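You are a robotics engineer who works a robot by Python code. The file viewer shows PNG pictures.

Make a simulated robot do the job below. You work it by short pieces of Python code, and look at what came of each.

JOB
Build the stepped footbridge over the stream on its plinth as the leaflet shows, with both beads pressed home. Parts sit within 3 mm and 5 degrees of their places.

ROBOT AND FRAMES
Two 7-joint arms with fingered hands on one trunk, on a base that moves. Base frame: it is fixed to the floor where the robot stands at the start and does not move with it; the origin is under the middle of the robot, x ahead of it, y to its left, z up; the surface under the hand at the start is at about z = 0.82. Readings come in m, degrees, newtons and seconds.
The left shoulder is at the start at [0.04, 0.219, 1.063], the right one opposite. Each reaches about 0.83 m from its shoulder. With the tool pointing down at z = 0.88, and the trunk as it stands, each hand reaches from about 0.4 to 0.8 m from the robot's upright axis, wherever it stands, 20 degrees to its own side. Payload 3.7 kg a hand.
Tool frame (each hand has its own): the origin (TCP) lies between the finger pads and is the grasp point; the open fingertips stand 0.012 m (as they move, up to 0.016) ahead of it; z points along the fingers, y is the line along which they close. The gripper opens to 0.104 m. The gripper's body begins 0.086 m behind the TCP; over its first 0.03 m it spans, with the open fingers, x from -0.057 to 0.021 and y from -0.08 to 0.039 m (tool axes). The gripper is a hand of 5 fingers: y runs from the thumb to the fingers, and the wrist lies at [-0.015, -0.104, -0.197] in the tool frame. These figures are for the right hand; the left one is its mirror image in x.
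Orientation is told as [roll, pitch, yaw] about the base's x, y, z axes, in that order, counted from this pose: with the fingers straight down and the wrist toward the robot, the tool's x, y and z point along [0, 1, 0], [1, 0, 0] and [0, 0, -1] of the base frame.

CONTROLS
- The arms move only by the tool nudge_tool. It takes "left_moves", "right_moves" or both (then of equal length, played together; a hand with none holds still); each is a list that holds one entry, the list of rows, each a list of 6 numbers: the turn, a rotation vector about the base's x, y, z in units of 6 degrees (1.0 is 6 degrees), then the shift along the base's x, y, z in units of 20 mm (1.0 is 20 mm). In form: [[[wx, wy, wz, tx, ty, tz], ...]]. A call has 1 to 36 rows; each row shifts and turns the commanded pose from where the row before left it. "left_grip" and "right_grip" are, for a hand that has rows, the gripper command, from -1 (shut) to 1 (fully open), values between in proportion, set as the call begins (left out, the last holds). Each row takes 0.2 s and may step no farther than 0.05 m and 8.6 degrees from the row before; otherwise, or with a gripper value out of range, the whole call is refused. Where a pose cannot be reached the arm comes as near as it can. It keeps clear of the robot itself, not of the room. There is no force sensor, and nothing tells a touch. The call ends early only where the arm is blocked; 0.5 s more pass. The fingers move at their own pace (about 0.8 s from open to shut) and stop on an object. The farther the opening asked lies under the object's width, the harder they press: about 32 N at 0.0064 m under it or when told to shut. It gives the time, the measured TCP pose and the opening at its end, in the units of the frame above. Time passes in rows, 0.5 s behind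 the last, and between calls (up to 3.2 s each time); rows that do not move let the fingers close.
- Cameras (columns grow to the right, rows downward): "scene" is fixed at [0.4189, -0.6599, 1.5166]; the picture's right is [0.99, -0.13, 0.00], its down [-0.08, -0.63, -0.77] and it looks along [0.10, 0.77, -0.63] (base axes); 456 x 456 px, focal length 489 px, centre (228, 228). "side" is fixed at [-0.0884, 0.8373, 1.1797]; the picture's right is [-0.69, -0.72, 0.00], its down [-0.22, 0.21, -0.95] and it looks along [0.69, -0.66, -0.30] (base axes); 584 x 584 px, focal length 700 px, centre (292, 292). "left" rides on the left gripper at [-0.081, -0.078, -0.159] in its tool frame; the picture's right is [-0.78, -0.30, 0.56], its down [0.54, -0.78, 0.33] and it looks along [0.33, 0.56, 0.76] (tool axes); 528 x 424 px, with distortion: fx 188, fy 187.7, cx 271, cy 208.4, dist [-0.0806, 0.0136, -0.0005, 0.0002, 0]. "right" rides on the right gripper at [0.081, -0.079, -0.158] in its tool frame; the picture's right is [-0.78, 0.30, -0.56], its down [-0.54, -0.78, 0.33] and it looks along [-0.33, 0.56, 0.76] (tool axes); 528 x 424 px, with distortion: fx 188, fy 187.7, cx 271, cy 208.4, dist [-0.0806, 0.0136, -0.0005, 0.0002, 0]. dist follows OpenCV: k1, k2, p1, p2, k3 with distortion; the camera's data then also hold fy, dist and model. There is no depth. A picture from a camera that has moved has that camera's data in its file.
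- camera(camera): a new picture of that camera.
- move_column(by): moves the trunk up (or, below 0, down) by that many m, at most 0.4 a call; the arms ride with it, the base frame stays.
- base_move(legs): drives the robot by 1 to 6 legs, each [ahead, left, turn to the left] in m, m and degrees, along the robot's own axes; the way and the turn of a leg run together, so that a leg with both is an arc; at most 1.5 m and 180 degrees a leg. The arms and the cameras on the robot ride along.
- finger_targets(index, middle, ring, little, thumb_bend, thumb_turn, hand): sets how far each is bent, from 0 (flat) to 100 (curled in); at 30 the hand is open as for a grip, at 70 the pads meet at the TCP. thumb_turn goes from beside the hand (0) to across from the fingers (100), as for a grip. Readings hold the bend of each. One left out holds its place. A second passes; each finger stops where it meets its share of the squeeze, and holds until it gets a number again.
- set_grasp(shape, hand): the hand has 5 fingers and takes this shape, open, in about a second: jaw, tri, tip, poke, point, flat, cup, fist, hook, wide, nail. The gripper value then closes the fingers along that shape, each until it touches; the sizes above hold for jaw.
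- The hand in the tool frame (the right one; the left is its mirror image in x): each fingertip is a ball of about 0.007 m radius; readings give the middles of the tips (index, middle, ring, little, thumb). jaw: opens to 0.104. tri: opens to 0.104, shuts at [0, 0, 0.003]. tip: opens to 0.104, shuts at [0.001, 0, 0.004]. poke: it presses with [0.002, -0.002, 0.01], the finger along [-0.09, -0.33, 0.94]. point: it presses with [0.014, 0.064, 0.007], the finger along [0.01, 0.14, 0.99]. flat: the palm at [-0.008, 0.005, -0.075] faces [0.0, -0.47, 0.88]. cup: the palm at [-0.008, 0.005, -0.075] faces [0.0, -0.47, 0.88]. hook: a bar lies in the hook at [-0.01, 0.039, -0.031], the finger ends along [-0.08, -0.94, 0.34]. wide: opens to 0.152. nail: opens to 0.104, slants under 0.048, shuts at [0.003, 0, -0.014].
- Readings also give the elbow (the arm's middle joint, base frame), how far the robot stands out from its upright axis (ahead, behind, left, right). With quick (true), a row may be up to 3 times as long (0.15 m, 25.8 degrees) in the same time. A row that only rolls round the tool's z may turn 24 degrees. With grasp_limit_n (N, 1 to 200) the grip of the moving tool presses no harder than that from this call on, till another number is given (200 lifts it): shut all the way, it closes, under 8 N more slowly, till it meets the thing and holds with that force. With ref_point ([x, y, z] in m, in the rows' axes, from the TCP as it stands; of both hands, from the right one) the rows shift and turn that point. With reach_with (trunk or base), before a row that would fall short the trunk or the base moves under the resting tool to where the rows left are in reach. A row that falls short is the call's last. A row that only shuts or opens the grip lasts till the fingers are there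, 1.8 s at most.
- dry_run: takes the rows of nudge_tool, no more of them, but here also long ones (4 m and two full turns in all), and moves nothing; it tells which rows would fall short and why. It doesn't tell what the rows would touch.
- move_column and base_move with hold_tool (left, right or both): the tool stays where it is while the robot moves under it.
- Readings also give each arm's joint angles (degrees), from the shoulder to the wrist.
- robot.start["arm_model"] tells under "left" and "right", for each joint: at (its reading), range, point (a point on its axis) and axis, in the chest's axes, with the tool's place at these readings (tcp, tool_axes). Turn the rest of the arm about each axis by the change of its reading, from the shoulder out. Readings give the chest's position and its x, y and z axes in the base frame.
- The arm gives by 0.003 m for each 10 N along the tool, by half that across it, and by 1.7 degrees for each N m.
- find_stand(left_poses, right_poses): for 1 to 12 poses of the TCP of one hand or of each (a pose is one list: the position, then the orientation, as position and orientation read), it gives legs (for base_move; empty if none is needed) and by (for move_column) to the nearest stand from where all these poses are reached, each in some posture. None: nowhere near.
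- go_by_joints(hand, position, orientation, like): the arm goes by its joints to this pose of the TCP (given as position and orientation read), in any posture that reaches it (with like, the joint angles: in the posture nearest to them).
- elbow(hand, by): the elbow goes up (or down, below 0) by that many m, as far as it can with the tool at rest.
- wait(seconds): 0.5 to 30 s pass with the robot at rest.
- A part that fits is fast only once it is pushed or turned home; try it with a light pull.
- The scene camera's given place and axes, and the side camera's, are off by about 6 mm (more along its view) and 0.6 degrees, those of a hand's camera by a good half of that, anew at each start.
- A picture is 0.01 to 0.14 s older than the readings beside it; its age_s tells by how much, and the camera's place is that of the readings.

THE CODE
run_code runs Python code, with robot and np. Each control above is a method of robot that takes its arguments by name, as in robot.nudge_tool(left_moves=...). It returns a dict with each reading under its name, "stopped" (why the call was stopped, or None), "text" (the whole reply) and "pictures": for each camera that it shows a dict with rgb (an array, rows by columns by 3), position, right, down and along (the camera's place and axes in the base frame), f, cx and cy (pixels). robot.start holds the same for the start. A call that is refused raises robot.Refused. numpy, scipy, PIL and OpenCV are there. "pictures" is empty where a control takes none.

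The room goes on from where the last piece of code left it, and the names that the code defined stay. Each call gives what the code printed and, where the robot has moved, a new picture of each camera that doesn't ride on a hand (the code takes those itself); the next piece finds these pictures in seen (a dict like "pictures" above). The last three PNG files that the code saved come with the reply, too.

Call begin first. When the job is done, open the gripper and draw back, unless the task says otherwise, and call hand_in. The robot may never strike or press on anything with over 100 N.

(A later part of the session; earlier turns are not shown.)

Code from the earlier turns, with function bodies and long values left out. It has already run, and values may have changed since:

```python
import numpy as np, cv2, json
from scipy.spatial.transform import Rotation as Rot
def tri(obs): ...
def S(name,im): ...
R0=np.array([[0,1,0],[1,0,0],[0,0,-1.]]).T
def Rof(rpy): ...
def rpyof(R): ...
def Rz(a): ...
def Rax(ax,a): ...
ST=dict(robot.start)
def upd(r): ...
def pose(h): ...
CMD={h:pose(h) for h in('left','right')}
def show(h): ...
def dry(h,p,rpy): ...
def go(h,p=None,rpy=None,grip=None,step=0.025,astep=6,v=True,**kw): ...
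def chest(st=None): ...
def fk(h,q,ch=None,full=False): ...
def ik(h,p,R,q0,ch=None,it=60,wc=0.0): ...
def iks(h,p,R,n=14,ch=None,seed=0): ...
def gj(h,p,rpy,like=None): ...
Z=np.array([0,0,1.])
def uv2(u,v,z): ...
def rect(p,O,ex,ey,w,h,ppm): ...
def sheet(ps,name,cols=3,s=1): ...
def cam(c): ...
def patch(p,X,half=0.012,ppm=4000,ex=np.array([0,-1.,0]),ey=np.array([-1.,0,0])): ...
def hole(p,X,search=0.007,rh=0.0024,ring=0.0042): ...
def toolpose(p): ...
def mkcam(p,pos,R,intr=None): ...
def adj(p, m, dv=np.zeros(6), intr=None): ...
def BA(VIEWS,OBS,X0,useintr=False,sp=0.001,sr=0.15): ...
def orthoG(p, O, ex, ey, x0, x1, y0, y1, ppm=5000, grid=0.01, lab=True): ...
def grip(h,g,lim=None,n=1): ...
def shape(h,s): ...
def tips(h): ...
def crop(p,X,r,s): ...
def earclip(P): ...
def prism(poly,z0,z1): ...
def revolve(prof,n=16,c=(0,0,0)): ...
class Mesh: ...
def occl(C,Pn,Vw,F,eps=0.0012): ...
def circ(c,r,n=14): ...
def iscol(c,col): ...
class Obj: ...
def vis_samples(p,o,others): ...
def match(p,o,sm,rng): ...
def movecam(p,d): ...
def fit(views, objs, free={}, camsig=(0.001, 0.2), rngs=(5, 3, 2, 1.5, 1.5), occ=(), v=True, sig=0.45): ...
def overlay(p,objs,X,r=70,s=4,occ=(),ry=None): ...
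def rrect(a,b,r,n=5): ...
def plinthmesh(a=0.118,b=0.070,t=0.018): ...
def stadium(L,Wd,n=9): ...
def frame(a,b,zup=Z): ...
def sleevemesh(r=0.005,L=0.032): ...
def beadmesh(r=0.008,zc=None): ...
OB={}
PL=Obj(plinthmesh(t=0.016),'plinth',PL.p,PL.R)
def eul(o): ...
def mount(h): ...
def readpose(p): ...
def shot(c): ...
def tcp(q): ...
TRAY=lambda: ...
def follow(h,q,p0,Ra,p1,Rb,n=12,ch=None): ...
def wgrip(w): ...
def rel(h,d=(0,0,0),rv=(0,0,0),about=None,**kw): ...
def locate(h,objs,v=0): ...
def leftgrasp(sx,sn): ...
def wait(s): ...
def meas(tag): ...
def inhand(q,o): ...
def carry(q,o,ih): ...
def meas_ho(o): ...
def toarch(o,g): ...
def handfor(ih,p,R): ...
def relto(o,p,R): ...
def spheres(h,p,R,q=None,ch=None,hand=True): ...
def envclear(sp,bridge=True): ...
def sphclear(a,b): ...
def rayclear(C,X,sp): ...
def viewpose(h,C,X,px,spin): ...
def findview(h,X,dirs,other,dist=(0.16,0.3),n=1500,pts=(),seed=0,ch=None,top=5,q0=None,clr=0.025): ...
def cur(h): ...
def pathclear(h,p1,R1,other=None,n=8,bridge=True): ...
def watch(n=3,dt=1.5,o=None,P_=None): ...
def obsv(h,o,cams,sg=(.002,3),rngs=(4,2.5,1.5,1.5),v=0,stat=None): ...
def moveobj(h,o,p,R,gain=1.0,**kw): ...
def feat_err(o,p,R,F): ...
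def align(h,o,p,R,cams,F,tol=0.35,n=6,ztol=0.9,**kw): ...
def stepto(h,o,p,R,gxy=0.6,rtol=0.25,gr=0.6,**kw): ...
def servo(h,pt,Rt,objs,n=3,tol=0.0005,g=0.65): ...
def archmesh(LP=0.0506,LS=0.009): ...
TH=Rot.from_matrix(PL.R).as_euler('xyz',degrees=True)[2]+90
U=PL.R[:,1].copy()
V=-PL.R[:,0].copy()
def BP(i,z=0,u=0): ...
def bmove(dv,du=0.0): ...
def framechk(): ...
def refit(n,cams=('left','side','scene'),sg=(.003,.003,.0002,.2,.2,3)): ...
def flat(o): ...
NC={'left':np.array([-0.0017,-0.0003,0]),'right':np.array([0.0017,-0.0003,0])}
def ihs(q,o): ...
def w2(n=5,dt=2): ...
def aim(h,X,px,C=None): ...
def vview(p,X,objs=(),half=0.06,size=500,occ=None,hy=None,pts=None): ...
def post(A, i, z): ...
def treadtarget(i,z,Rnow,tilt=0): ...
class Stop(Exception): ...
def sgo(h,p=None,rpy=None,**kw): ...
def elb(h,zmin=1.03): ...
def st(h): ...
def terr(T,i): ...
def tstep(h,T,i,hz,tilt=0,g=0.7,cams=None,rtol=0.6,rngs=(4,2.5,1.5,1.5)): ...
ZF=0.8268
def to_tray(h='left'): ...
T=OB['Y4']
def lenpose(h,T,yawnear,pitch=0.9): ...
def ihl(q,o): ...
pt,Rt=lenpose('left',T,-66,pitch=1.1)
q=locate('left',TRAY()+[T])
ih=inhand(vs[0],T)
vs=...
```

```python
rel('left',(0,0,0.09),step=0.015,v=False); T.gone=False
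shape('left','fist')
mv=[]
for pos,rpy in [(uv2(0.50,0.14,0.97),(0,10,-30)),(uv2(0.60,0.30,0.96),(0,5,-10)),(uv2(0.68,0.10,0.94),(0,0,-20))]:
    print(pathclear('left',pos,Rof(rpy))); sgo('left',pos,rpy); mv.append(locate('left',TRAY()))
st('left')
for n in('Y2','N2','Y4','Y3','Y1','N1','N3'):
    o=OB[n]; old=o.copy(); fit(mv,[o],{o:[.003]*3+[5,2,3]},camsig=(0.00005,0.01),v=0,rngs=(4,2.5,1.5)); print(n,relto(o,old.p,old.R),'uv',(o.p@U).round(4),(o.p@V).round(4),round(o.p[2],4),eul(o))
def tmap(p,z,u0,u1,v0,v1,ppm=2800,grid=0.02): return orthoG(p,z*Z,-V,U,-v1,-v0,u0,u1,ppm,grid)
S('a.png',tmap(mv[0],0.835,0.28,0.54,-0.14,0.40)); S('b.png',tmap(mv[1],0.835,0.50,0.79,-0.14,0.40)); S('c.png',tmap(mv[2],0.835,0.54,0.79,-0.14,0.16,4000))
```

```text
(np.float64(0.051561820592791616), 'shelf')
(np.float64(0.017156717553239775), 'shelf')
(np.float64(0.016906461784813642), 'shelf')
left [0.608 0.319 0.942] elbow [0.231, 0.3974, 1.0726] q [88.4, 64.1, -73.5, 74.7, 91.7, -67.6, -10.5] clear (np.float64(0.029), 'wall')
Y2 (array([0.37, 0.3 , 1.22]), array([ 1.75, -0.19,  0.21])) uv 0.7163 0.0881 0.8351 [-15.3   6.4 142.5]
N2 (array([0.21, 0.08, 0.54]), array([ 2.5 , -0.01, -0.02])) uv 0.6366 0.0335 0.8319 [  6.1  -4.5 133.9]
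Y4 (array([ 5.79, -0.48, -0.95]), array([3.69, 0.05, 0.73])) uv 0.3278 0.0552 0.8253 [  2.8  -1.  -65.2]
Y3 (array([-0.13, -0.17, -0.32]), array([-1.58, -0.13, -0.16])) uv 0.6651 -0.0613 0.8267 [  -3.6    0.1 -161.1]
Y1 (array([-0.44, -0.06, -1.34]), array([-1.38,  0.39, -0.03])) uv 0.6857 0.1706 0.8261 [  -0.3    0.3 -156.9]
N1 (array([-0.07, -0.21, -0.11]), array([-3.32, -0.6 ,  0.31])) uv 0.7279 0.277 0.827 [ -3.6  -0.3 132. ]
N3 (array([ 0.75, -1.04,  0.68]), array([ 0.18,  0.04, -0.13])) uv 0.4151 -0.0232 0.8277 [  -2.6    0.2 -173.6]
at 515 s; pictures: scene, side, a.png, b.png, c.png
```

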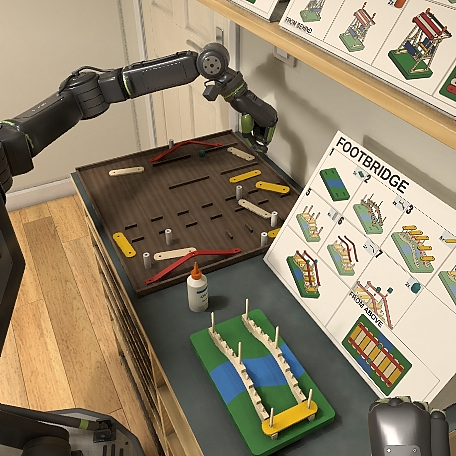

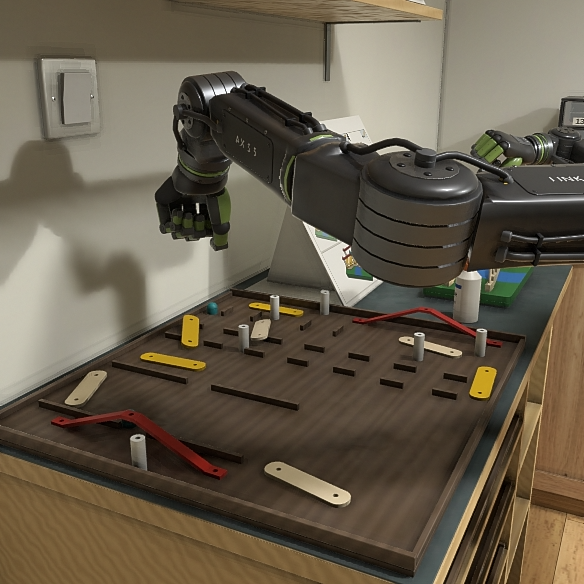

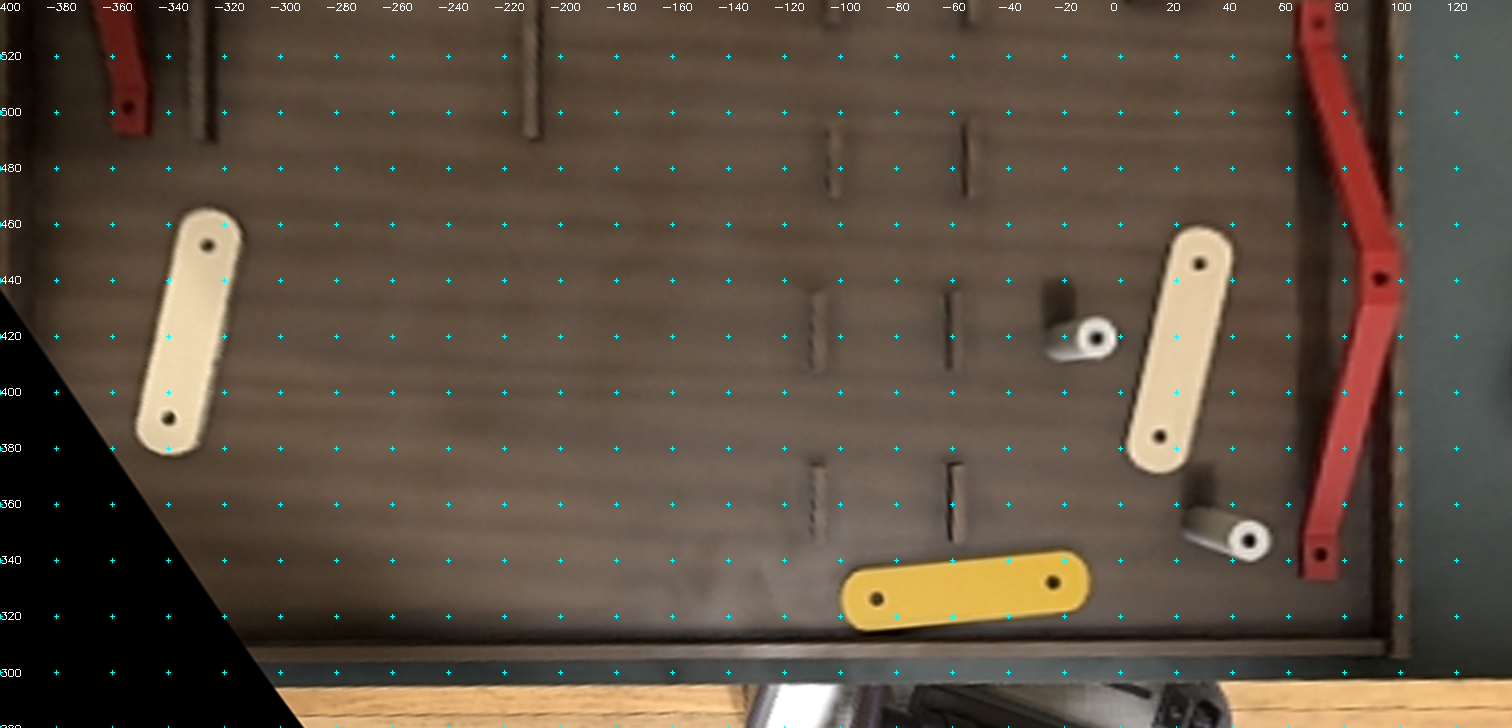

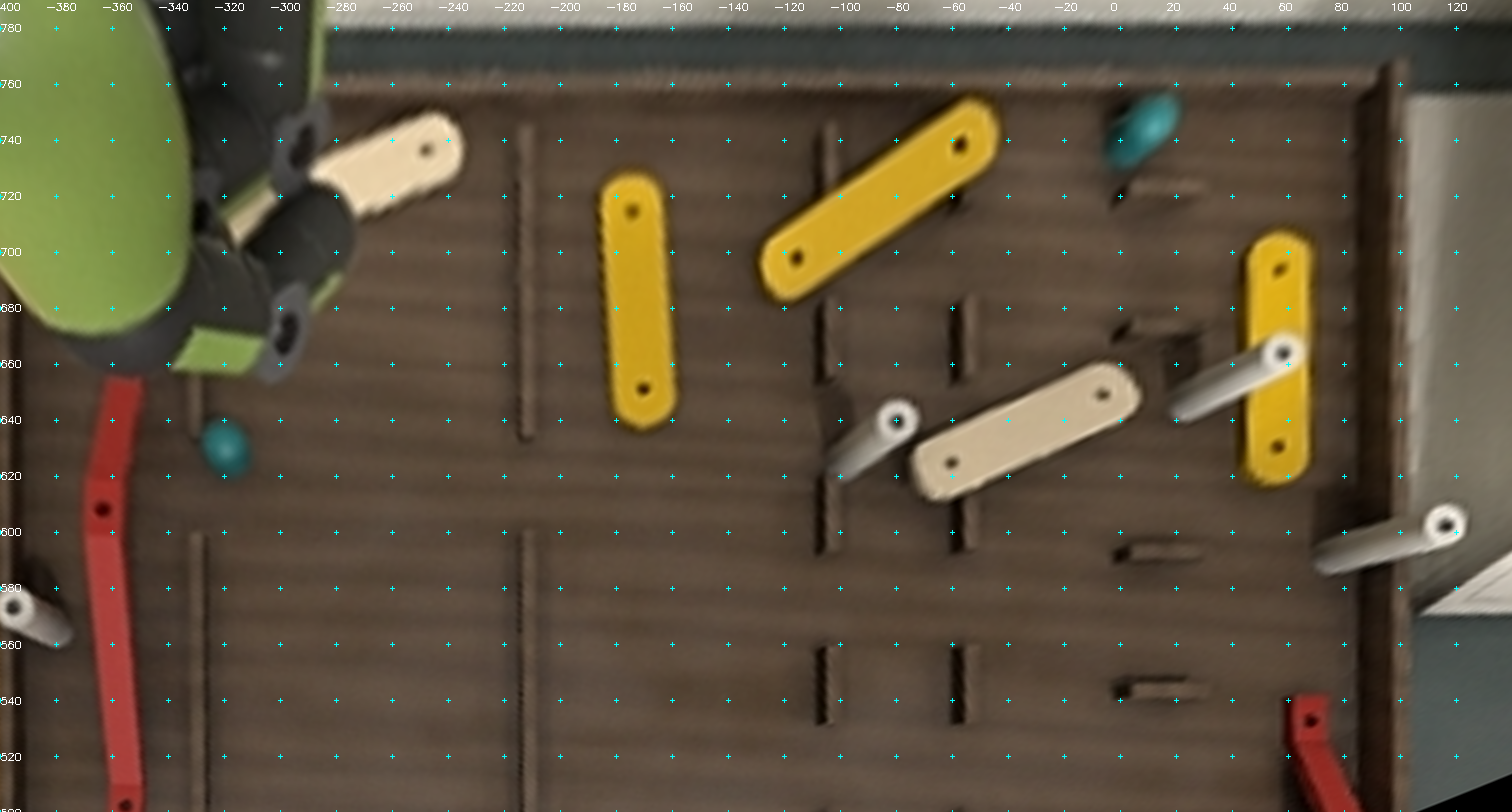

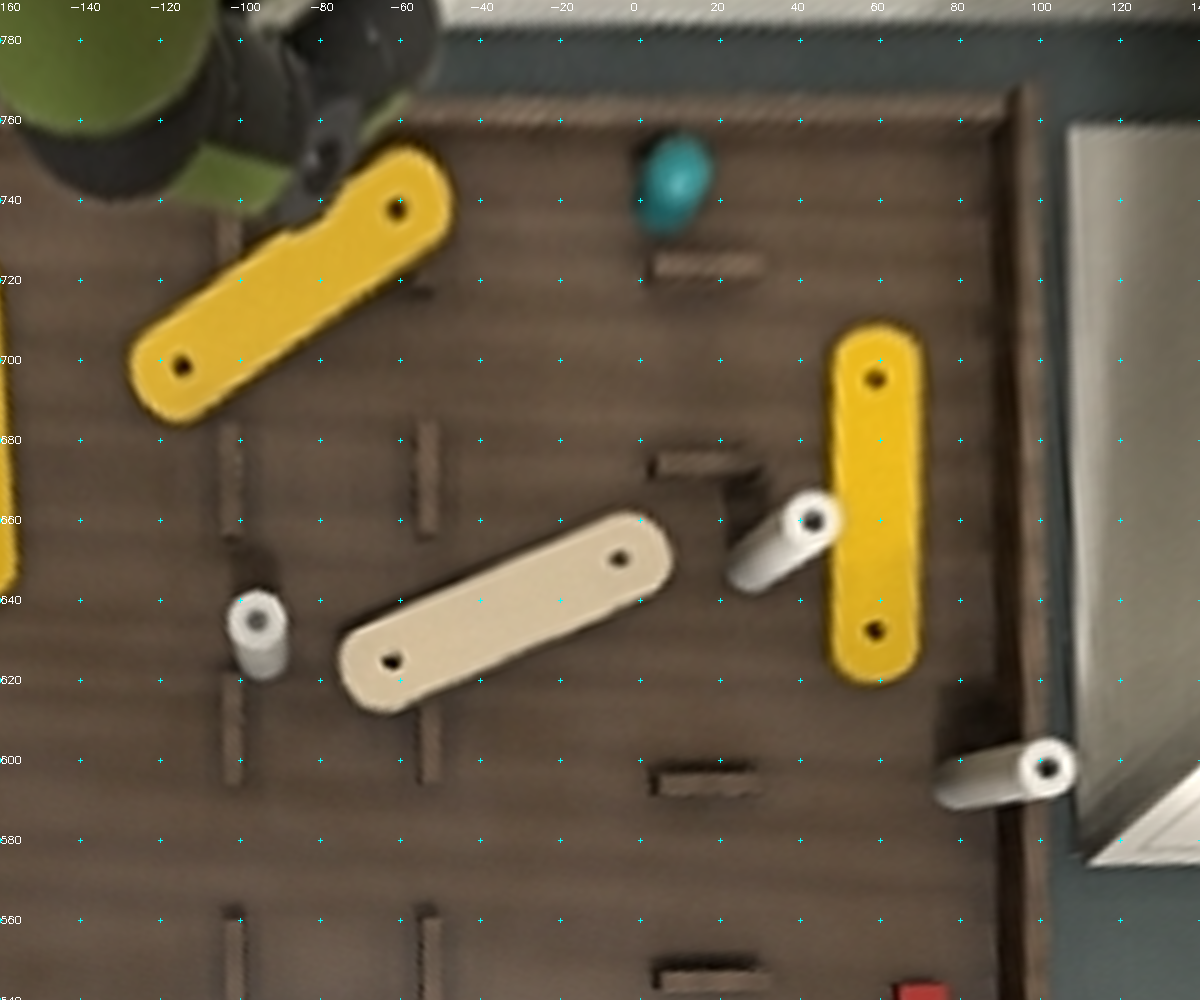

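```python
def refit_all(vs,names=None):
    names=names or [n for n,o in OB.items() if n[0] in 'NY' and not getattr(o,'gone',False)]
    fr={OB[n]:([.003,.003,.003,4,2,3] if getattr(OB[n],'tilted',False) else [.003,.003,.00001,.001,.001,3]) for n in names}
    for n in names:
        if not getattr(OB[n],'tilted',False): flat(OB[n])
    fit(vs,[OB[n] for n in names],fr,v=0,rngs=(4,2.5,1.5))
    for n in names: o=OB[n]; print(n,'uv',(o.p@U).round(4),(o.p@V).round(4),round(o.p[2],4),eul(o),end=' | ')
    print()
OB['Y2'].tilted=OB['N2'].tilted=True
sgo('left',uv2(0.55,0.15,0.96),(0,0,-40)); sgo('left',uv2(0.36,0.10,0.95),(0,0,-65))
for p in mv: p['sig']=(0.001,0.1)
refit_all(mv+[shot('left'),shot('side'),shot('scene')])
shape('left','tip'); grip('left',wgrip(0.03),lim=5); print((tips('left')*1000).round(1).tolist())
T=OB['Y4']
def toppose(T,yawnear,off=0):
    R=T.R if (T.R[:,0]@np.array([np.cos(np.radians(yawnear)),np.sin(np.radians(yawnear)),0]))>0 else T.R@Rz(180)
    return T.p+(0.004+0.0108)*R[:,2]+off*R[:,0]+0.0008*R[:,1],np.c_[R[:,1],R[:,0],-R[:,2]]
pt,Rt=toppose(T,-65); sgo('left',pt+0.015*Z,Rt,step=0.015); q=servo('left',pt+0.004*Z,Rt,TRAY())
for i in range(3):
    rel('left',(0,0,-0.002),v=False); q=locate('left',TRAY()); print(((tcp(q)[0]-pt)*1000).round(1))
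T.gone=True; ih=inhand(q,T)
rel('left',0.02*V+0.001*U,step=0.005,v=False); q=locate('left',TRAY()); T0=T.copy(); T.p=T.p+0.02*V
sheet([vview(q,T.p,[T],0.08,600,occ=[]),vview(shot('scene'),T.p,[T],0.08,600,occ=[])],'a.png',2)
```

```text
N1 uv 0.7277 0.2769 0.8268 [ -0.    0.  131.9] | N2 uv 0.6366 0.0333 0.8317 [  6.8  -4.4 133.9] | N3 uv 0.4157 -0.0243 0.8268 [  -0.    -0.  -173.5] | N4 uv 0.4214 0.3342 0.8268 [   0.    0. -173.] | Y1 uv 0.6855 0.1706 0.8268 [   0.    -0.  -156.9] | Y2 uv 0.7171 0.0879 0.834 [-14.2   6.6 142.4] | Y3 uv 0.665 -0.0614 0.8268 [  -0.   -0. -161.] | Y4 uv 0.3286 0.0532 0.8268 [  0.    0.  -65.3] | 
[[0.3, 21.8, 3.8], [8.5, -4.0, -46.5], [24.6, -7.0, -54.7], [35.7, -8.3, -61.9], [-0.4, -23.1, 3.1]]
  servo 3 err mm [-0.31  0.08 -0.13] deg [ 0.22  0.03 -0.1 ] sd [0.38 0.18 0.58]
[1.  0.  1.8]
[ 0.2 -0.6  0.9]
[ 0.3 -0.7  0.7]
at 530 s; pictures: scene, side, a.png
```

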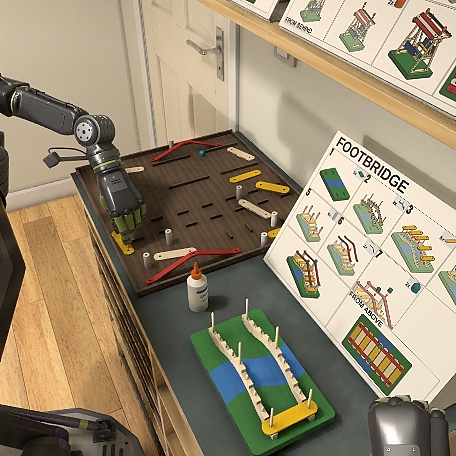

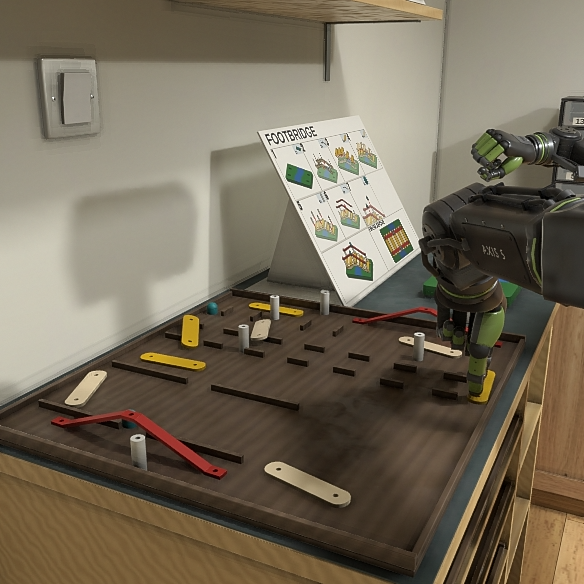

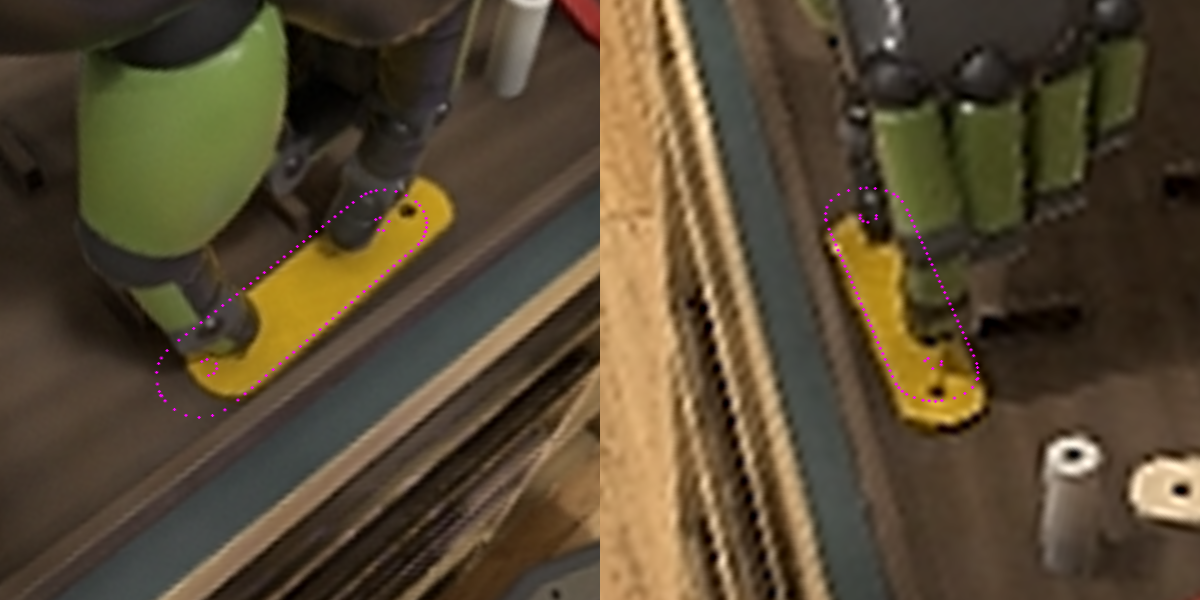

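```python
rel('left',(0,0,0.012),step=0.006,v=False); grip('left',1); print((tips('left')*1000).round(1).tolist())
T.p=T0.p+0.01*V
def find(n,cams=('left','scene','side'),rngs=(9,6,4,2,1.5)):
    o=OB[n]; vs=[shot(c) for c in cams]
    fit(vs,[x for x in TRAY() if x is not o]+[o],{o:[.01,.01,.00001,.001,.001,10]},v=0,rngs=rngs); print(n,'uv',(o.p@U).round(4),(o.p@V).round(4),eul(o)); return vs
vs=find('Y4')
Rt=Rof([0,-1,TH-90]); pt=T.p+0.0118*Z
q=servo('left',pt+0.006*Z,Rt,TRAY()); rel('left',(0,0,-0.006),v=False); q=servo('left',pt,Rt,TRAY(),1,0.0007)
grip('left',wgrip(0.092))
for k in range(3):
    d=0.04*V+(0.3295-T.p@U)*U; rel('left',d,step=0.008,v=False); T.p=T.p+d
    vs=find('Y4'); print(ihl(vs[0],T),round((tcp(vs[0])[0][2]-ZF)*1000,1))
    if abs(ihl(vs[0],T)[0][1])>9: break
sheet([vview(vs[0],T.p,[T],0.08,600,occ=[]),vview(vs[2],T.p,[T],0.08,600,occ=[])],'a.png',2)
```

```text
[[-1.0, 59.3, 2.1], [8.5, -4.0, -46.5], [24.6, -7.0, -54.7], [35.7, -8.3, -61.9], [0.6, -59.5, 1.9]]
Y4 uv 0.3278 0.0666 [ -0.    0.  -66.3]
  servo 3 err mm [-1.51 -1.03  0.92] deg [ 0.19 -0.22 -0.25] sd [0.84 0.9  1.22]
  servo 1 err mm [-1.44 -2.5   0.64] deg [-0.21  0.34 -0.09] sd [0.91 0.92 1.35]
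Y4 uv 0.3281 0.1031 [  0.   -0.  -63.1]
(array([-1.1,  2.3, 11.1]), array([ 1. , -0.4, -7.7])) 11.1
Y4 uv 0.3283 0.1409 [  0.   -0.  -59.9]
(array([-1.2,  4.3, 12. ]), array([  1.1,  -0.4, -11. ])) 12.0
Y4 uv 0.3294 0.1817 [  0.  -0. -57.]
(array([-2. ,  4.9, 11.2]), array([  1.1,  -0.3, -13.9])) 11.1
at 544 s; pictures: scene, side, a.png
```

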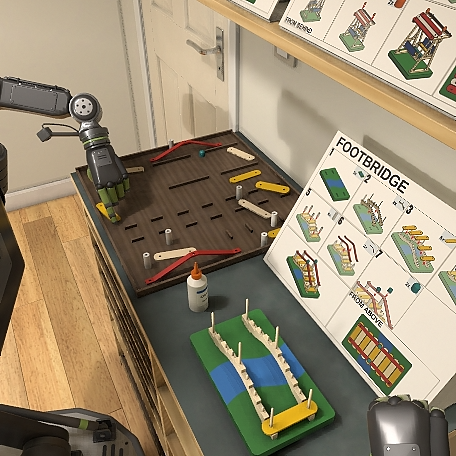

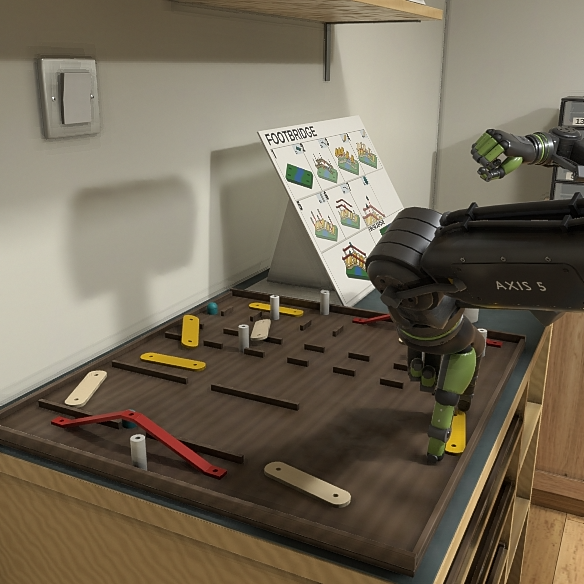

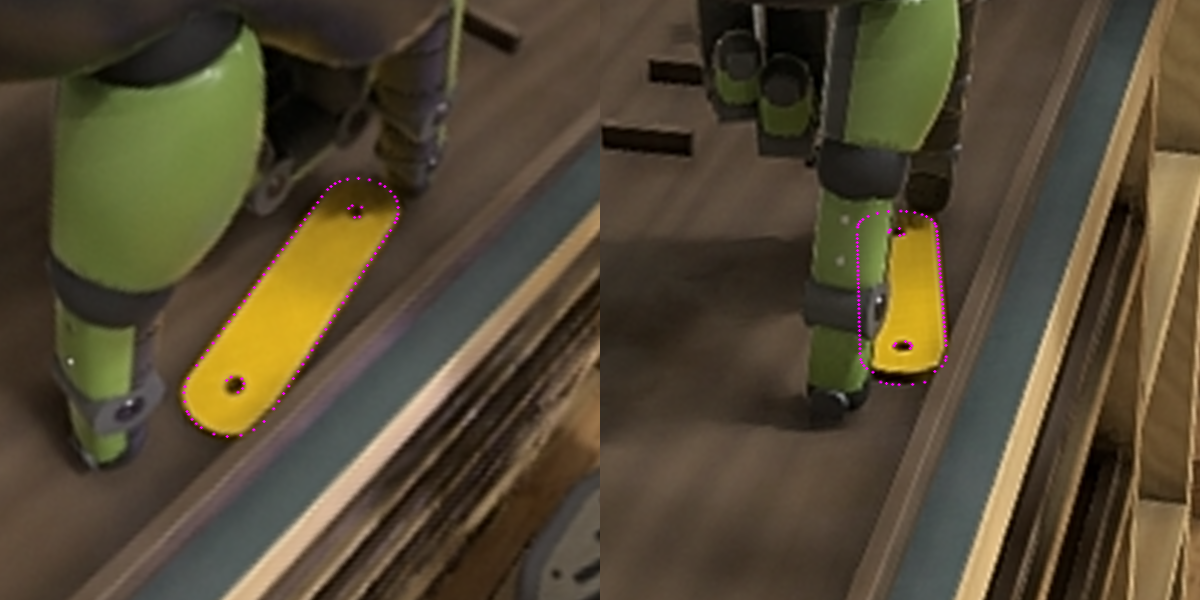

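```python
rel('left',(0,0,0.03),step=0.01,v=False); shape('left','tri'); grip('left',1,lim=4); wait(0.5)
T.gone=False
def cagepose(T,yawnear,dz=0.0117):
    pt,Rt=lenpose('left',T,yawnear,pitch=0.9); pt[2]=ZF+dz; return pt,Rt
def slide(h,T,p1,yaw1,about=None,step=0.006):
    # slide the caged tread to centre p1 and turn it by yaw1
    dR=Rz(yaw1); t,R=CMD[h]; n=max(1,int(np.ceil(abs(yaw1)/12)))
    c0=T.p.copy(); R0_=T.R.copy(); off=t-c0
    for k in range(1,n+1):
        s=k/n; dR=Rz(yaw1*s); c=c0+(np.array(p1)-c0)*s if about is None else about+dR@(c0-about)
        go(h,c+dR@off,dR@R,step=step,astep=4,v=False); T.p=c; T.R=dR@R0_
pt,Rt=cagepose(T,-57); pt=pt+0.002*U; Rt=Rz(-3)@Rt
go('left',pt+0.012*Z,Rt,v=False); q=servo('left',pt+0.012*Z,Rt,TRAY()); rel('left',(0,0,-0.012),step=0.006,v=False); q=servo('left',pt,Rt,TRAY(),1,0.0007)
grip('left',wgrip(0.086)); vs=find('Y4'); print(ihl(vs[0],T),ST['left_gripper_width'])
e=T.W([0.034,0,0]) if T.R[:,0]@V>0 else T.W([-0.034,0,0])
slide('left',T,None,35,about=e); vs=find('Y4'); print(ihl(vs[0],T))
ax=CMD['left'][1][:,1]*[1,1,0]; slide('left',T,T.p+0.03*ax,0); vs=find('Y4'); print(ihl(vs[0],T))
sheet([vview(vs[0],T.p,[T],0.08,600,occ=[]),vview(vs[2],T.p,[T],0.08,600,occ=[])],'a.png',2)
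```

```text
servo 2 err mm [-0.1   0.01 -0.16] deg [-0.03  0.22  0.09] sd [0.12 0.12 0.16]
  servo 0 err mm [0.27 0.05 0.05] deg [0.02 0.22 0.13] sd [0.13 0.12 0.16]
Y4 uv 0.3299 0.1815 [  0.   -0.  -56.5]
(array([-1.8,  1.4, 11.6]), array([ 1.1, -0.1, -3.7])) 0.0853
Y4 uv 0.3301 0.1819 [  0.    0.  -55.3]
(array([-25.4,  -6.1,  11.8]), array([ 1.2, -0.5, 29.8]))
Y4 uv 0.3355 0.1621 [  0.    0.  -57.5]
(array([-35.2, -18. ,  11.5]), array([ 1.1, -0.5, 32.3]))
at 557 s; pictures: scene, side, a.png
```

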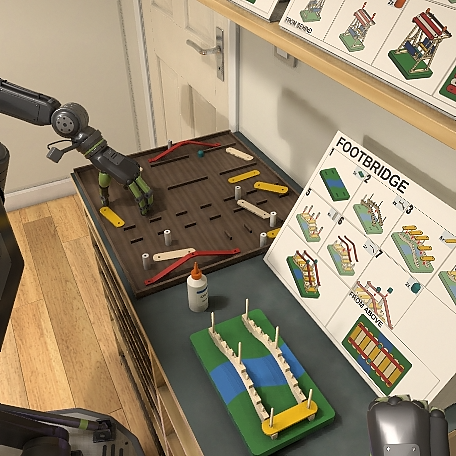

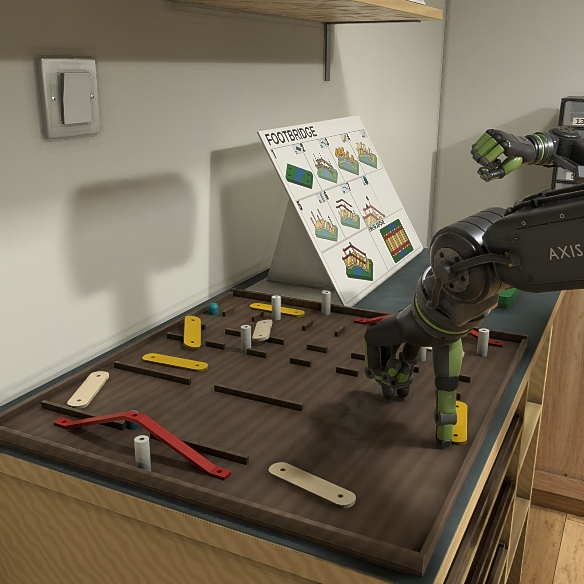

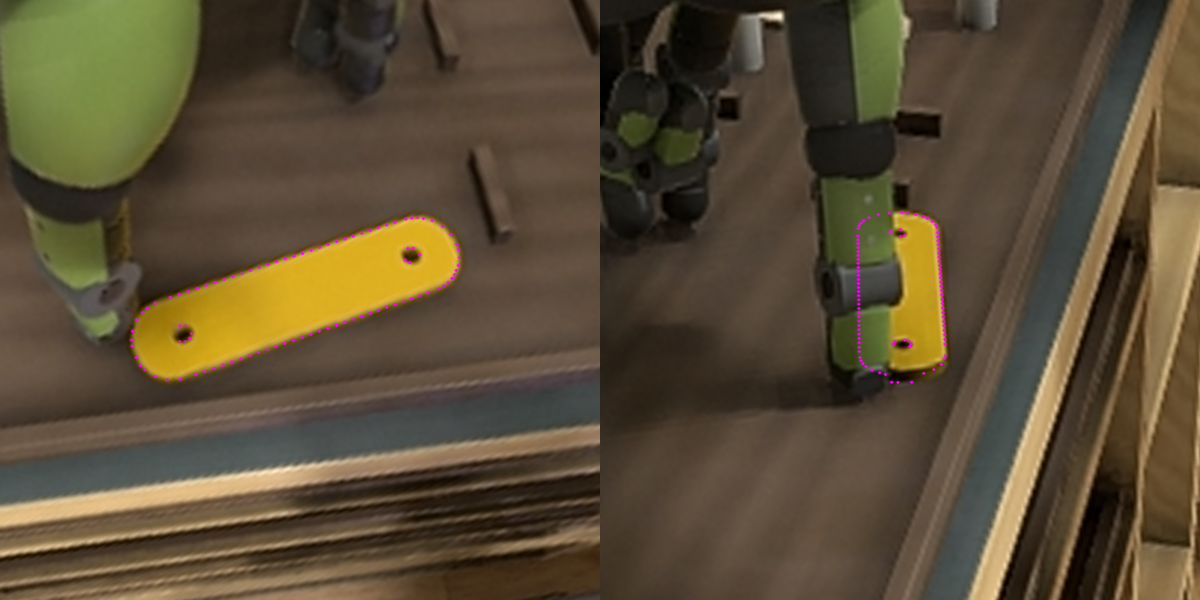

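```python
rel('left',(0,0,0.02),step=0.007,v=False); sgo('left',uv2(0.45,0.20,0.95),(0,0,-25))
vs=[shot('left'),shot('side'),shot('scene')]
sgo('left',uv2(0.60,0.20,0.94),(0,0,-25)); vs+=[shot('left')]
names=[n for n,o in OB.items() if n[0] in 'NY' and not getattr(o,'gone',False)]
old={n:OB[n].copy() for n in names}
for n in names: OB[n].p=OB[n].p-(0.003*U if n!='Y4' else 0)
fit(vs,[OB[n] for n in names]+[PL],{OB[n]:([.005,.005,.00001,.001,.001,2] if not getattr(OB[n],'tilted',False) else [.005,.005,.001,1,1,2]) for n in names},v=0,rngs=(7,5,3,2,1.5))
for n in names: print(n,((OB[n].p-old[n].p)@np.c_[U,V,Z]*1000).round(1),(eul(OB[n])-eul(old[n])).round(1))
```

```text
N1 [-4.   0.3  0. ] [0.  0.  0.2]
N2 [-2.9 -0.1 -0.1] [ 0.4 -0.1  0. ]
N3 [-2.8 -1.4 -0. ] [0.  0.  0.4]
N4 [-4.3 -1.1  0. ] [0.  0.  0.2]
Y1 [-3.7  0.1  0. ] [0.  0.  0.3]
Y2 [-4.2  0.7  0.1] [0.7 0.1 0.7]
Y3 [-2.4  0.  -0. ] [0.  0.  0.3]
Y4 [-3.  -1.2  0. ] [ 0.  -0.   0.2]
at 562 s; pictures: scene, side
```

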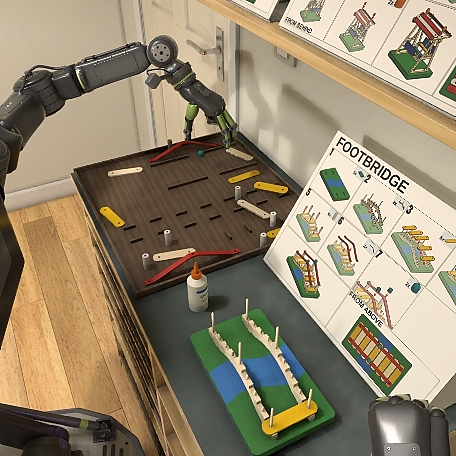

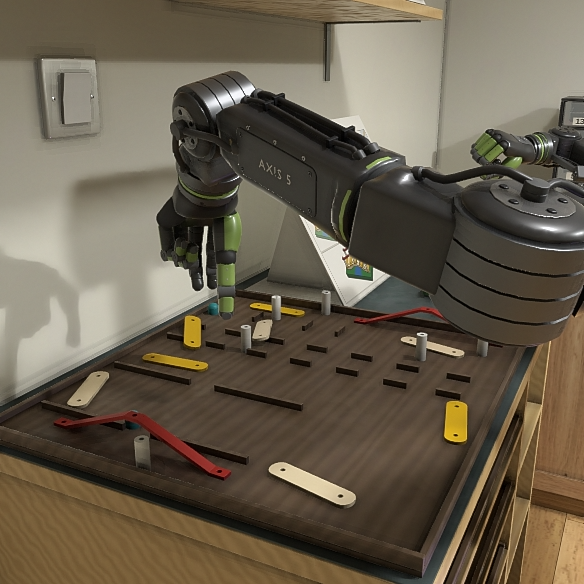

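```python
def trayshift(X): return X+(-0.0027-0.0047*(X@V))*U+0.0047*(X@U-0.66)*V
for n,o in OB.items():
    if n[0] in 'RSB': o.p=trayshift(o.p); o.R=Rz(0.27)@o.R
sgo('left',uv2(0.40,0.22,0.95),(0,0,-60))
ims=[]
for b in(20,5):
    upd(robot.finger_targets(hand='left',index=b,middle=b,ring=100,little=100,thumb_bend=20,thumb_turn=10)); wait(1); print(ST['left_bend'],(tips('left')*1000).round(1).tolist())
    ims.append(vview(shot('scene'),pose('left')[0]+0.03*Z,[],0.13,500))
sheet(ims,'a.png',2)
```

```text
[29.0, 26.0, 100.0, 100.0, 21.0, 92.0] [[-7.5, 62.8, 0.6], [10.4, 67.2, 0.8], [25.1, -10.2, -62.4], [35.9, -10.2, -67.3], [-10.4, -67.4, -1.6]]
[19.0, 16.0, 100.0, 100.0, 29.0, 84.0] [[-8.9, 73.5, -4.3], [10.5, 83.2, -5.4], [25.1, -10.2, -62.4], [35.9, -10.2, -67.3], [-20.3, -69.4, -3.1]]
at 569 s; pictures: scene, side, a.png
```

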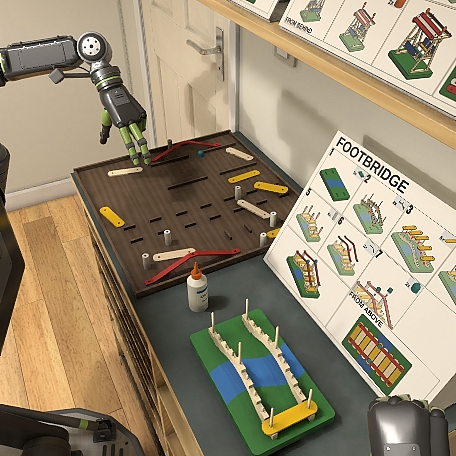

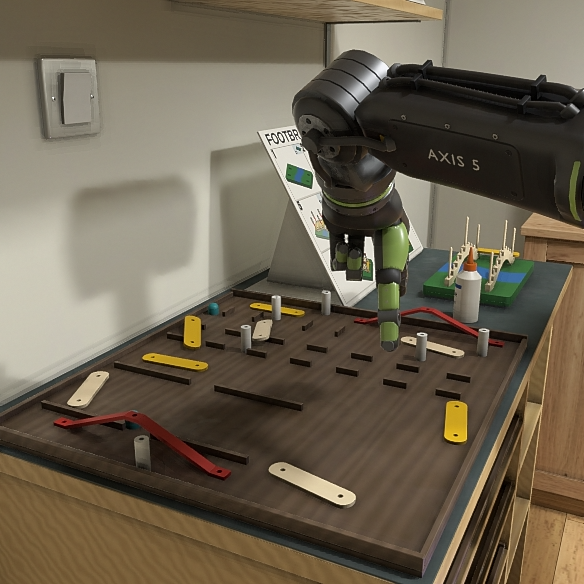

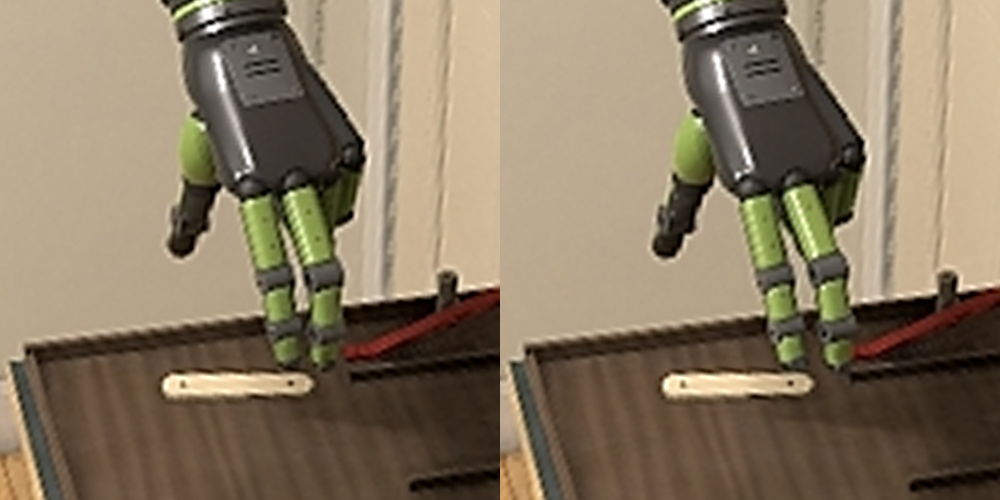

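```python
grip('left',1,lim=200); shape('left','flat'); wait(0.5); print(ST['left_bend'],(tips('left')*1000).round(1).tolist())
upd(robot.finger_targets(hand='left',index=10,middle=12,ring=60,little=60)); wait(1); print(ST['left_bend'],(tips('left')*1000).round(1).tolist())
sgo('left',uv2(0.42,0.25,0.96),(0,0,44))
S('a.png',vview(shot('side'),pose('left')[0]+0.04*Z+0.02*CMD['left'][1][:,1],[],0.13,700))
```

```text
[1.0, 0.0, 1.0, 0.0, 32.0, 1.0] [[-10.8, 94.4, -20.7], [11.3, 106.1, -18.3], [33.4, 97.5, -23.6], [54.4, 75.4, -36.4], [-41.3, 55.8, -46.1]]
[10.0, 12.0, 60.0, 60.0, 33.0, 12.0] [[-10.2, 84.4, -11.7], [11.3, 88.4, -6.2], [27.8, 21.6, -0.5], [49.2, 21.2, -11.9], [-42.0, 55.7, -47.7]]
at 577 s; pictures: scene, side, a.png
```

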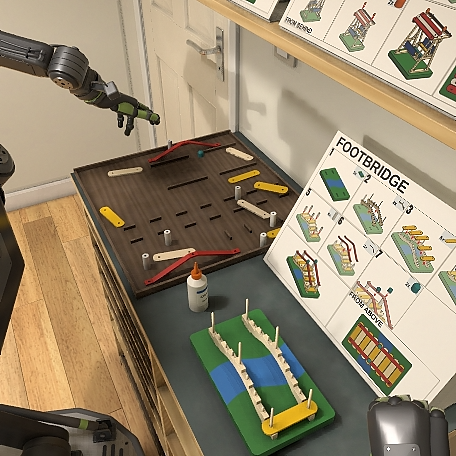

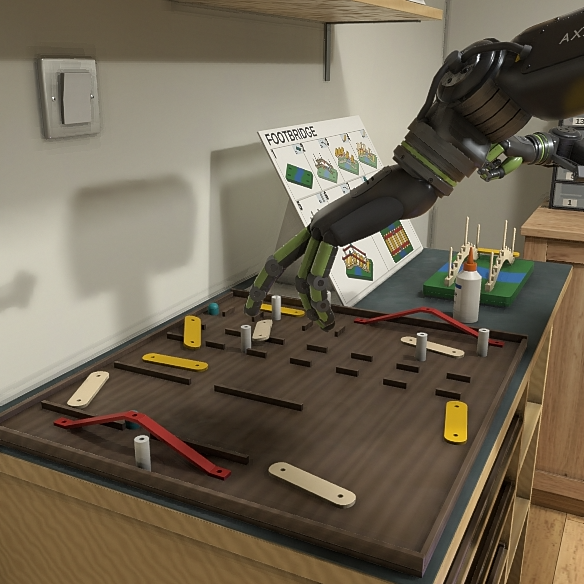

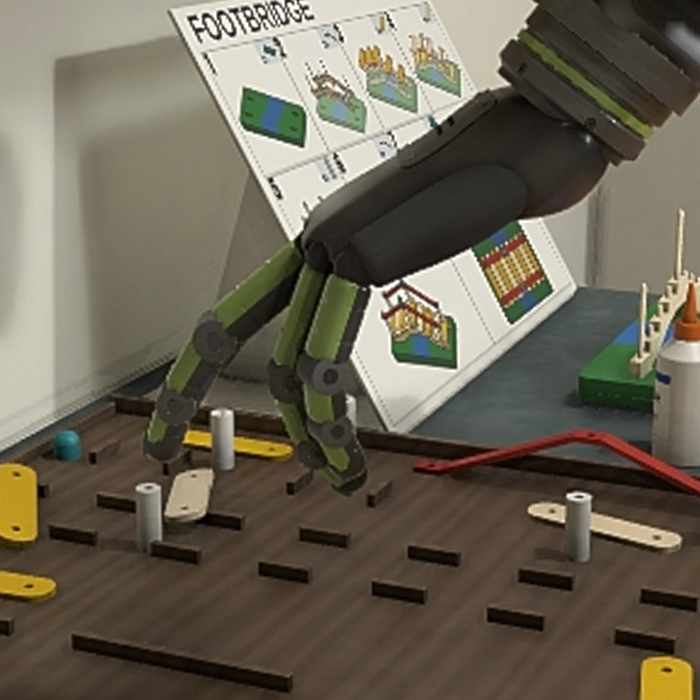

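```python
def dragshape(h='left'):
    grip(h,1,lim=200); shape(h,'flat'); upd(robot.finger_targets(hand=h,index=100,middle=4,ring=100,little=100)); wait(1.0); print(ST[h+'_bend'],(tips(h)*1000).round(1).tolist())
sgo('left',uv2(0.38,0.27,0.95),(0,0,-57)); dragshape()
def press(h,X,Rt,objs,fi=1,depth=0.002,hover=0.03):
    tp=tips(h)[fi]; pt=np.array(X)+0.007*Z-Rt@tp
    sgo(h,pt+hover*Z,Rt,step=0.02); sgo(h,pt+0.005*Z,Rt,step=0.01); servo(h,pt+0.005*Z,Rt,objs,2,0.0008)
    rel(h,(0,0,-0.005-depth),step=0.003,v=False); q=locate(h,objs); print('  pressed: hand',((tcp(q)[0]-pt)*1000).round(1),'tip',((tips(h)[fi]-tp)*1000).round(1))
T=OB['Y4']; sg=-np.sign(T.R[:,0]@V); X=T.W([sg*0.021,0,0.004]); Rt=Rof([0,12,-57])
press('left',X,Rt,TRAY(),depth=0.0025)
def track(n,Xt,loc,cams=('left','scene','side')):
    o=OB[n]; c=o.p-Xt; c[2]=0; c/=np.linalg.norm(c); ex=c*np.sign(-loc[0]) if abs(loc[0])>0.003 else o.R[:,0]
    if abs(loc[0])>0.003: o.R=Rz(np.degrees(np.arctan2(ex[1],ex[0])))
    o.p=np.r_[(Xt-o.R@np.r_[loc[:2],0])[:2],ZF]; vs=find(n,cams); l2=o.R.T@(Xt-o.p); print('   slip',((l2-loc)[:2]*1000).round(1)); return vs,l2
loc=T.R.T@(X-T.p)
for k in range(3):
    d=0.015*U; rel('left',d,step=0.004,v=False); X=X+d; vs,loc=track('Y4',X,loc)
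sheet([vview(vs[0],T.p,[T],0.08,600,occ=[]),vview(vs[2],T.p,[T],0.08,600,occ=[])],'a.png',2)
```

```text
[79.0, 4.0, 79.0, 78.0, 74.0, 10.0] [[-5.0, -10.2, -12.3], [11.2, 100.9, -14.8], [25.1, -13.7, -16.5], [41.5, -7.0, -25.1], [-41.2, 55.8, -48.1]]
  servo 1 err mm [-0.09 -0.47 -0.3 ] deg [ 0.16  0.3  -0.04] sd [0.18 0.21 0.17]
  pressed: hand [ 0.1  1.5 -2.3] tip [0. 0. 0.]
Y4 uv 0.3413 0.1609 [ -0.   -0.  -55.4]
   slip [1.6 5.3]
Y4 uv 0.3567 0.161 [ -0.    0.  -53.1]
   slip [ 0.2 -1.4]
Y4 uv 0.3676 0.1611 [ -0.   -0.  -51.3]
   slip [1.5 3.2]
at 593 s; pictures: scene, side, a.png
```

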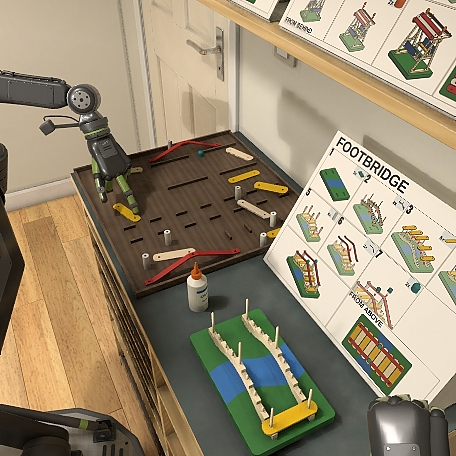

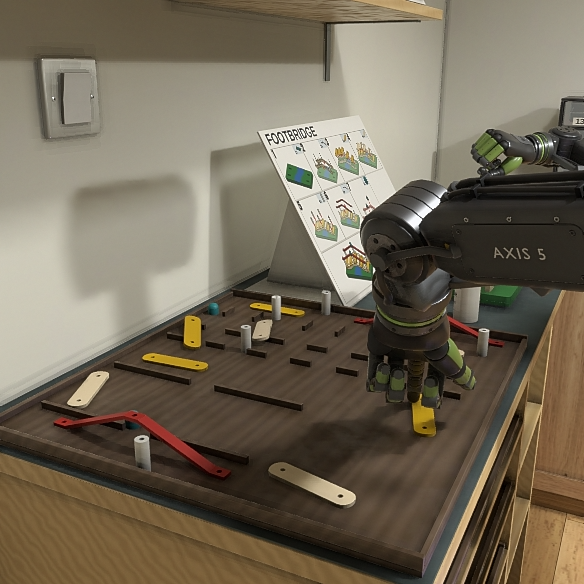

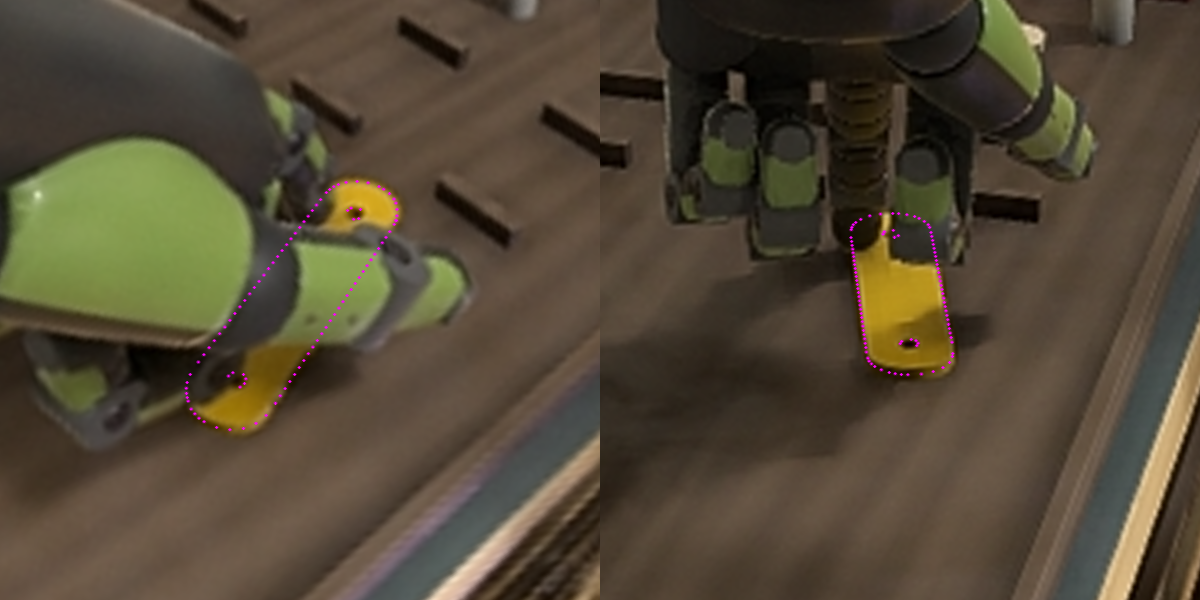

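```python
def lift(h,dz=0.03): rel(h,(0,0,dz),step=0.01,v=False)
def drag(n,d,loc=(0,0),yaw=-57,pitch=12,h='left',depth=0.003,seg=0.02,cams=('left','scene','side')):
    o=OB[n]; X=o.W([loc[0],loc[1],0.004]); press(h,X,Rof([0,pitch,yaw]),TRAY(),depth=depth,hover=0.012)
    k=int(np.ceil(np.linalg.norm(d)/seg))
    for i in range(k):
        rel(h,d/k,step=0.004,v=False); X=X+d/k; o.p=o.p+0.9*d/k; vs=find(n,cams); l=o.R.T@(X-o.p); print('   finger at',(l[:2]*1000).round(1))
        if abs(l[1])>0.009 or abs(l[0])>0.04: break
    lift(h,0.012); return vs
lift('left',0.012); print(ST['left_bend'])
vs=drag('Y4',0.04*U+0.015*V,loc=(0,-0.003*np.sign(T.R[:,1]@U)))
lift('left',0.06); shape('left','nail'); grip('left',wgrip(0.033),lim=200)
def nailpick(n,yaw,h='left',off=0.0,zlev=None,hover=0.07,cams=None,pitch=0):
    o=OB[n]; cams=cams or [h,'side','scene']; y0=eul(o)[2]+90; y0+=180*round((yaw-y0)/180); Rt=Rof([0,pitch,y0])
    c=o.W([off,0,0]); c[2]=ZF if zlev is None else zlev; pt=c-Rt@(NC[h]+[0,0,-0.0062])
    sgo(h,pt+hover*Z,Rt); sgo(h,pt+0.02*Z,Rt,step=0.015); servo(h,pt+0.02*Z,Rt,TRAY(),1,0.001); rel(h,(0,0,-0.015),step=0.008,v=False); servo(h,pt+0.005*Z,Rt,TRAY(),2)
    rel(h,(0,0,-0.0063),step=0.0032,v=False); q=locate(h,TRAY()); e=(tcp(q)[0]-pt)*1000; print('  down',e.round(1))
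    if e[2]>0.3: rel(h,(0,0,-0.001),v=False)
    grip(h,-1,lim=5); o.gone=True; print('  w',ST[h+'_gripper_width'])
    vs=obsv(h,o,cams,stat=TRAY(),sg=(.003,5)); ih=inhand(vs[0],o); print('  ',ihs(vs[0],o))
    rel(h,(0,0,0.016),step=0.008,v=False); w=ST[h+'_gripper_width']
    if w>0.012: upd(robot.finger_targets(hand=h,little=100,ring=100,middle=100))
    carry(locate(h,TRAY()),o,ih); vs=obsv(h,o,cams,stat=TRAY(),sg=(.003,8),rngs=(7,4,2,1.5)); print('  lifted w',w,ST[h+'_gripper_width'],ihs(vs[0],o),'z',round((o.p[2]-ZF)*1000,1))
    return vs
vs=nailpick('Y4',40)
sheet([vview(x_,T.p,[T],0.07,500,occ=[]) for x_ in vs],'a.png',3)
```

```text
[100.0, 4.0, 100.0, 100.0, 74.0, 10.0]
  servo 2 err mm [ 0.06  0.6  -0.02] deg [ 0.15  0.26 -0.1 ] sd [0.17 0.19 0.19]
  pressed: hand [-0.7  0.1 -3.3] tip [ 1.6  1.9 -1.3]
Y4 uv 0.3815 0.1663 [ -0.   -0.  -51.3]
   finger at [ 0.1 -3.6]
Y4 uv 0.3907 0.1701 [ -0.   -0.  -48.9]
   finger at [0.3 0.7]
Y4 uv 0.3869 0.169 [ -0.   -0.  -53.4]
   finger at [-0.5 18.8]
Traceback (most recent call last):
  File "code77", line 25, in <module>
    vs=nailpick('Y4',40)
  File "code77", line 16, in nailpick
    sgo(h,pt+hover*Z,Rt); sgo(h,pt+0.02*Z,Rt,step=0.015); servo(h,pt+0.02*Z,Rt,TRAY(),1,0.001); rel(h,(0,0,-0.015),step=0.008,v=False); servo(h,pt+0.005*Z,Rt,TRAY(),2)
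    ~~~^^^^^^^^^^^^^^^^^
  File "code57", line 9, in sgo
    if 'would fall short' in t: raise Stop(t.split('\n')[0])
                                ^^^^^^^^^^^^^^^^^^^^^^^^^^^^
Stop: left hand would fall short: row 9, 10, 11, 12 (row 9: joint 4 at its end (1 is at the shoulder); short by 0.003 m and 3.0 degrees; the last pose is in reach with the trunk moved by -0.15 m; with reach_with the robot looks for a place from which the rows are in reach)
at 607 s; pictures: scene, side
```

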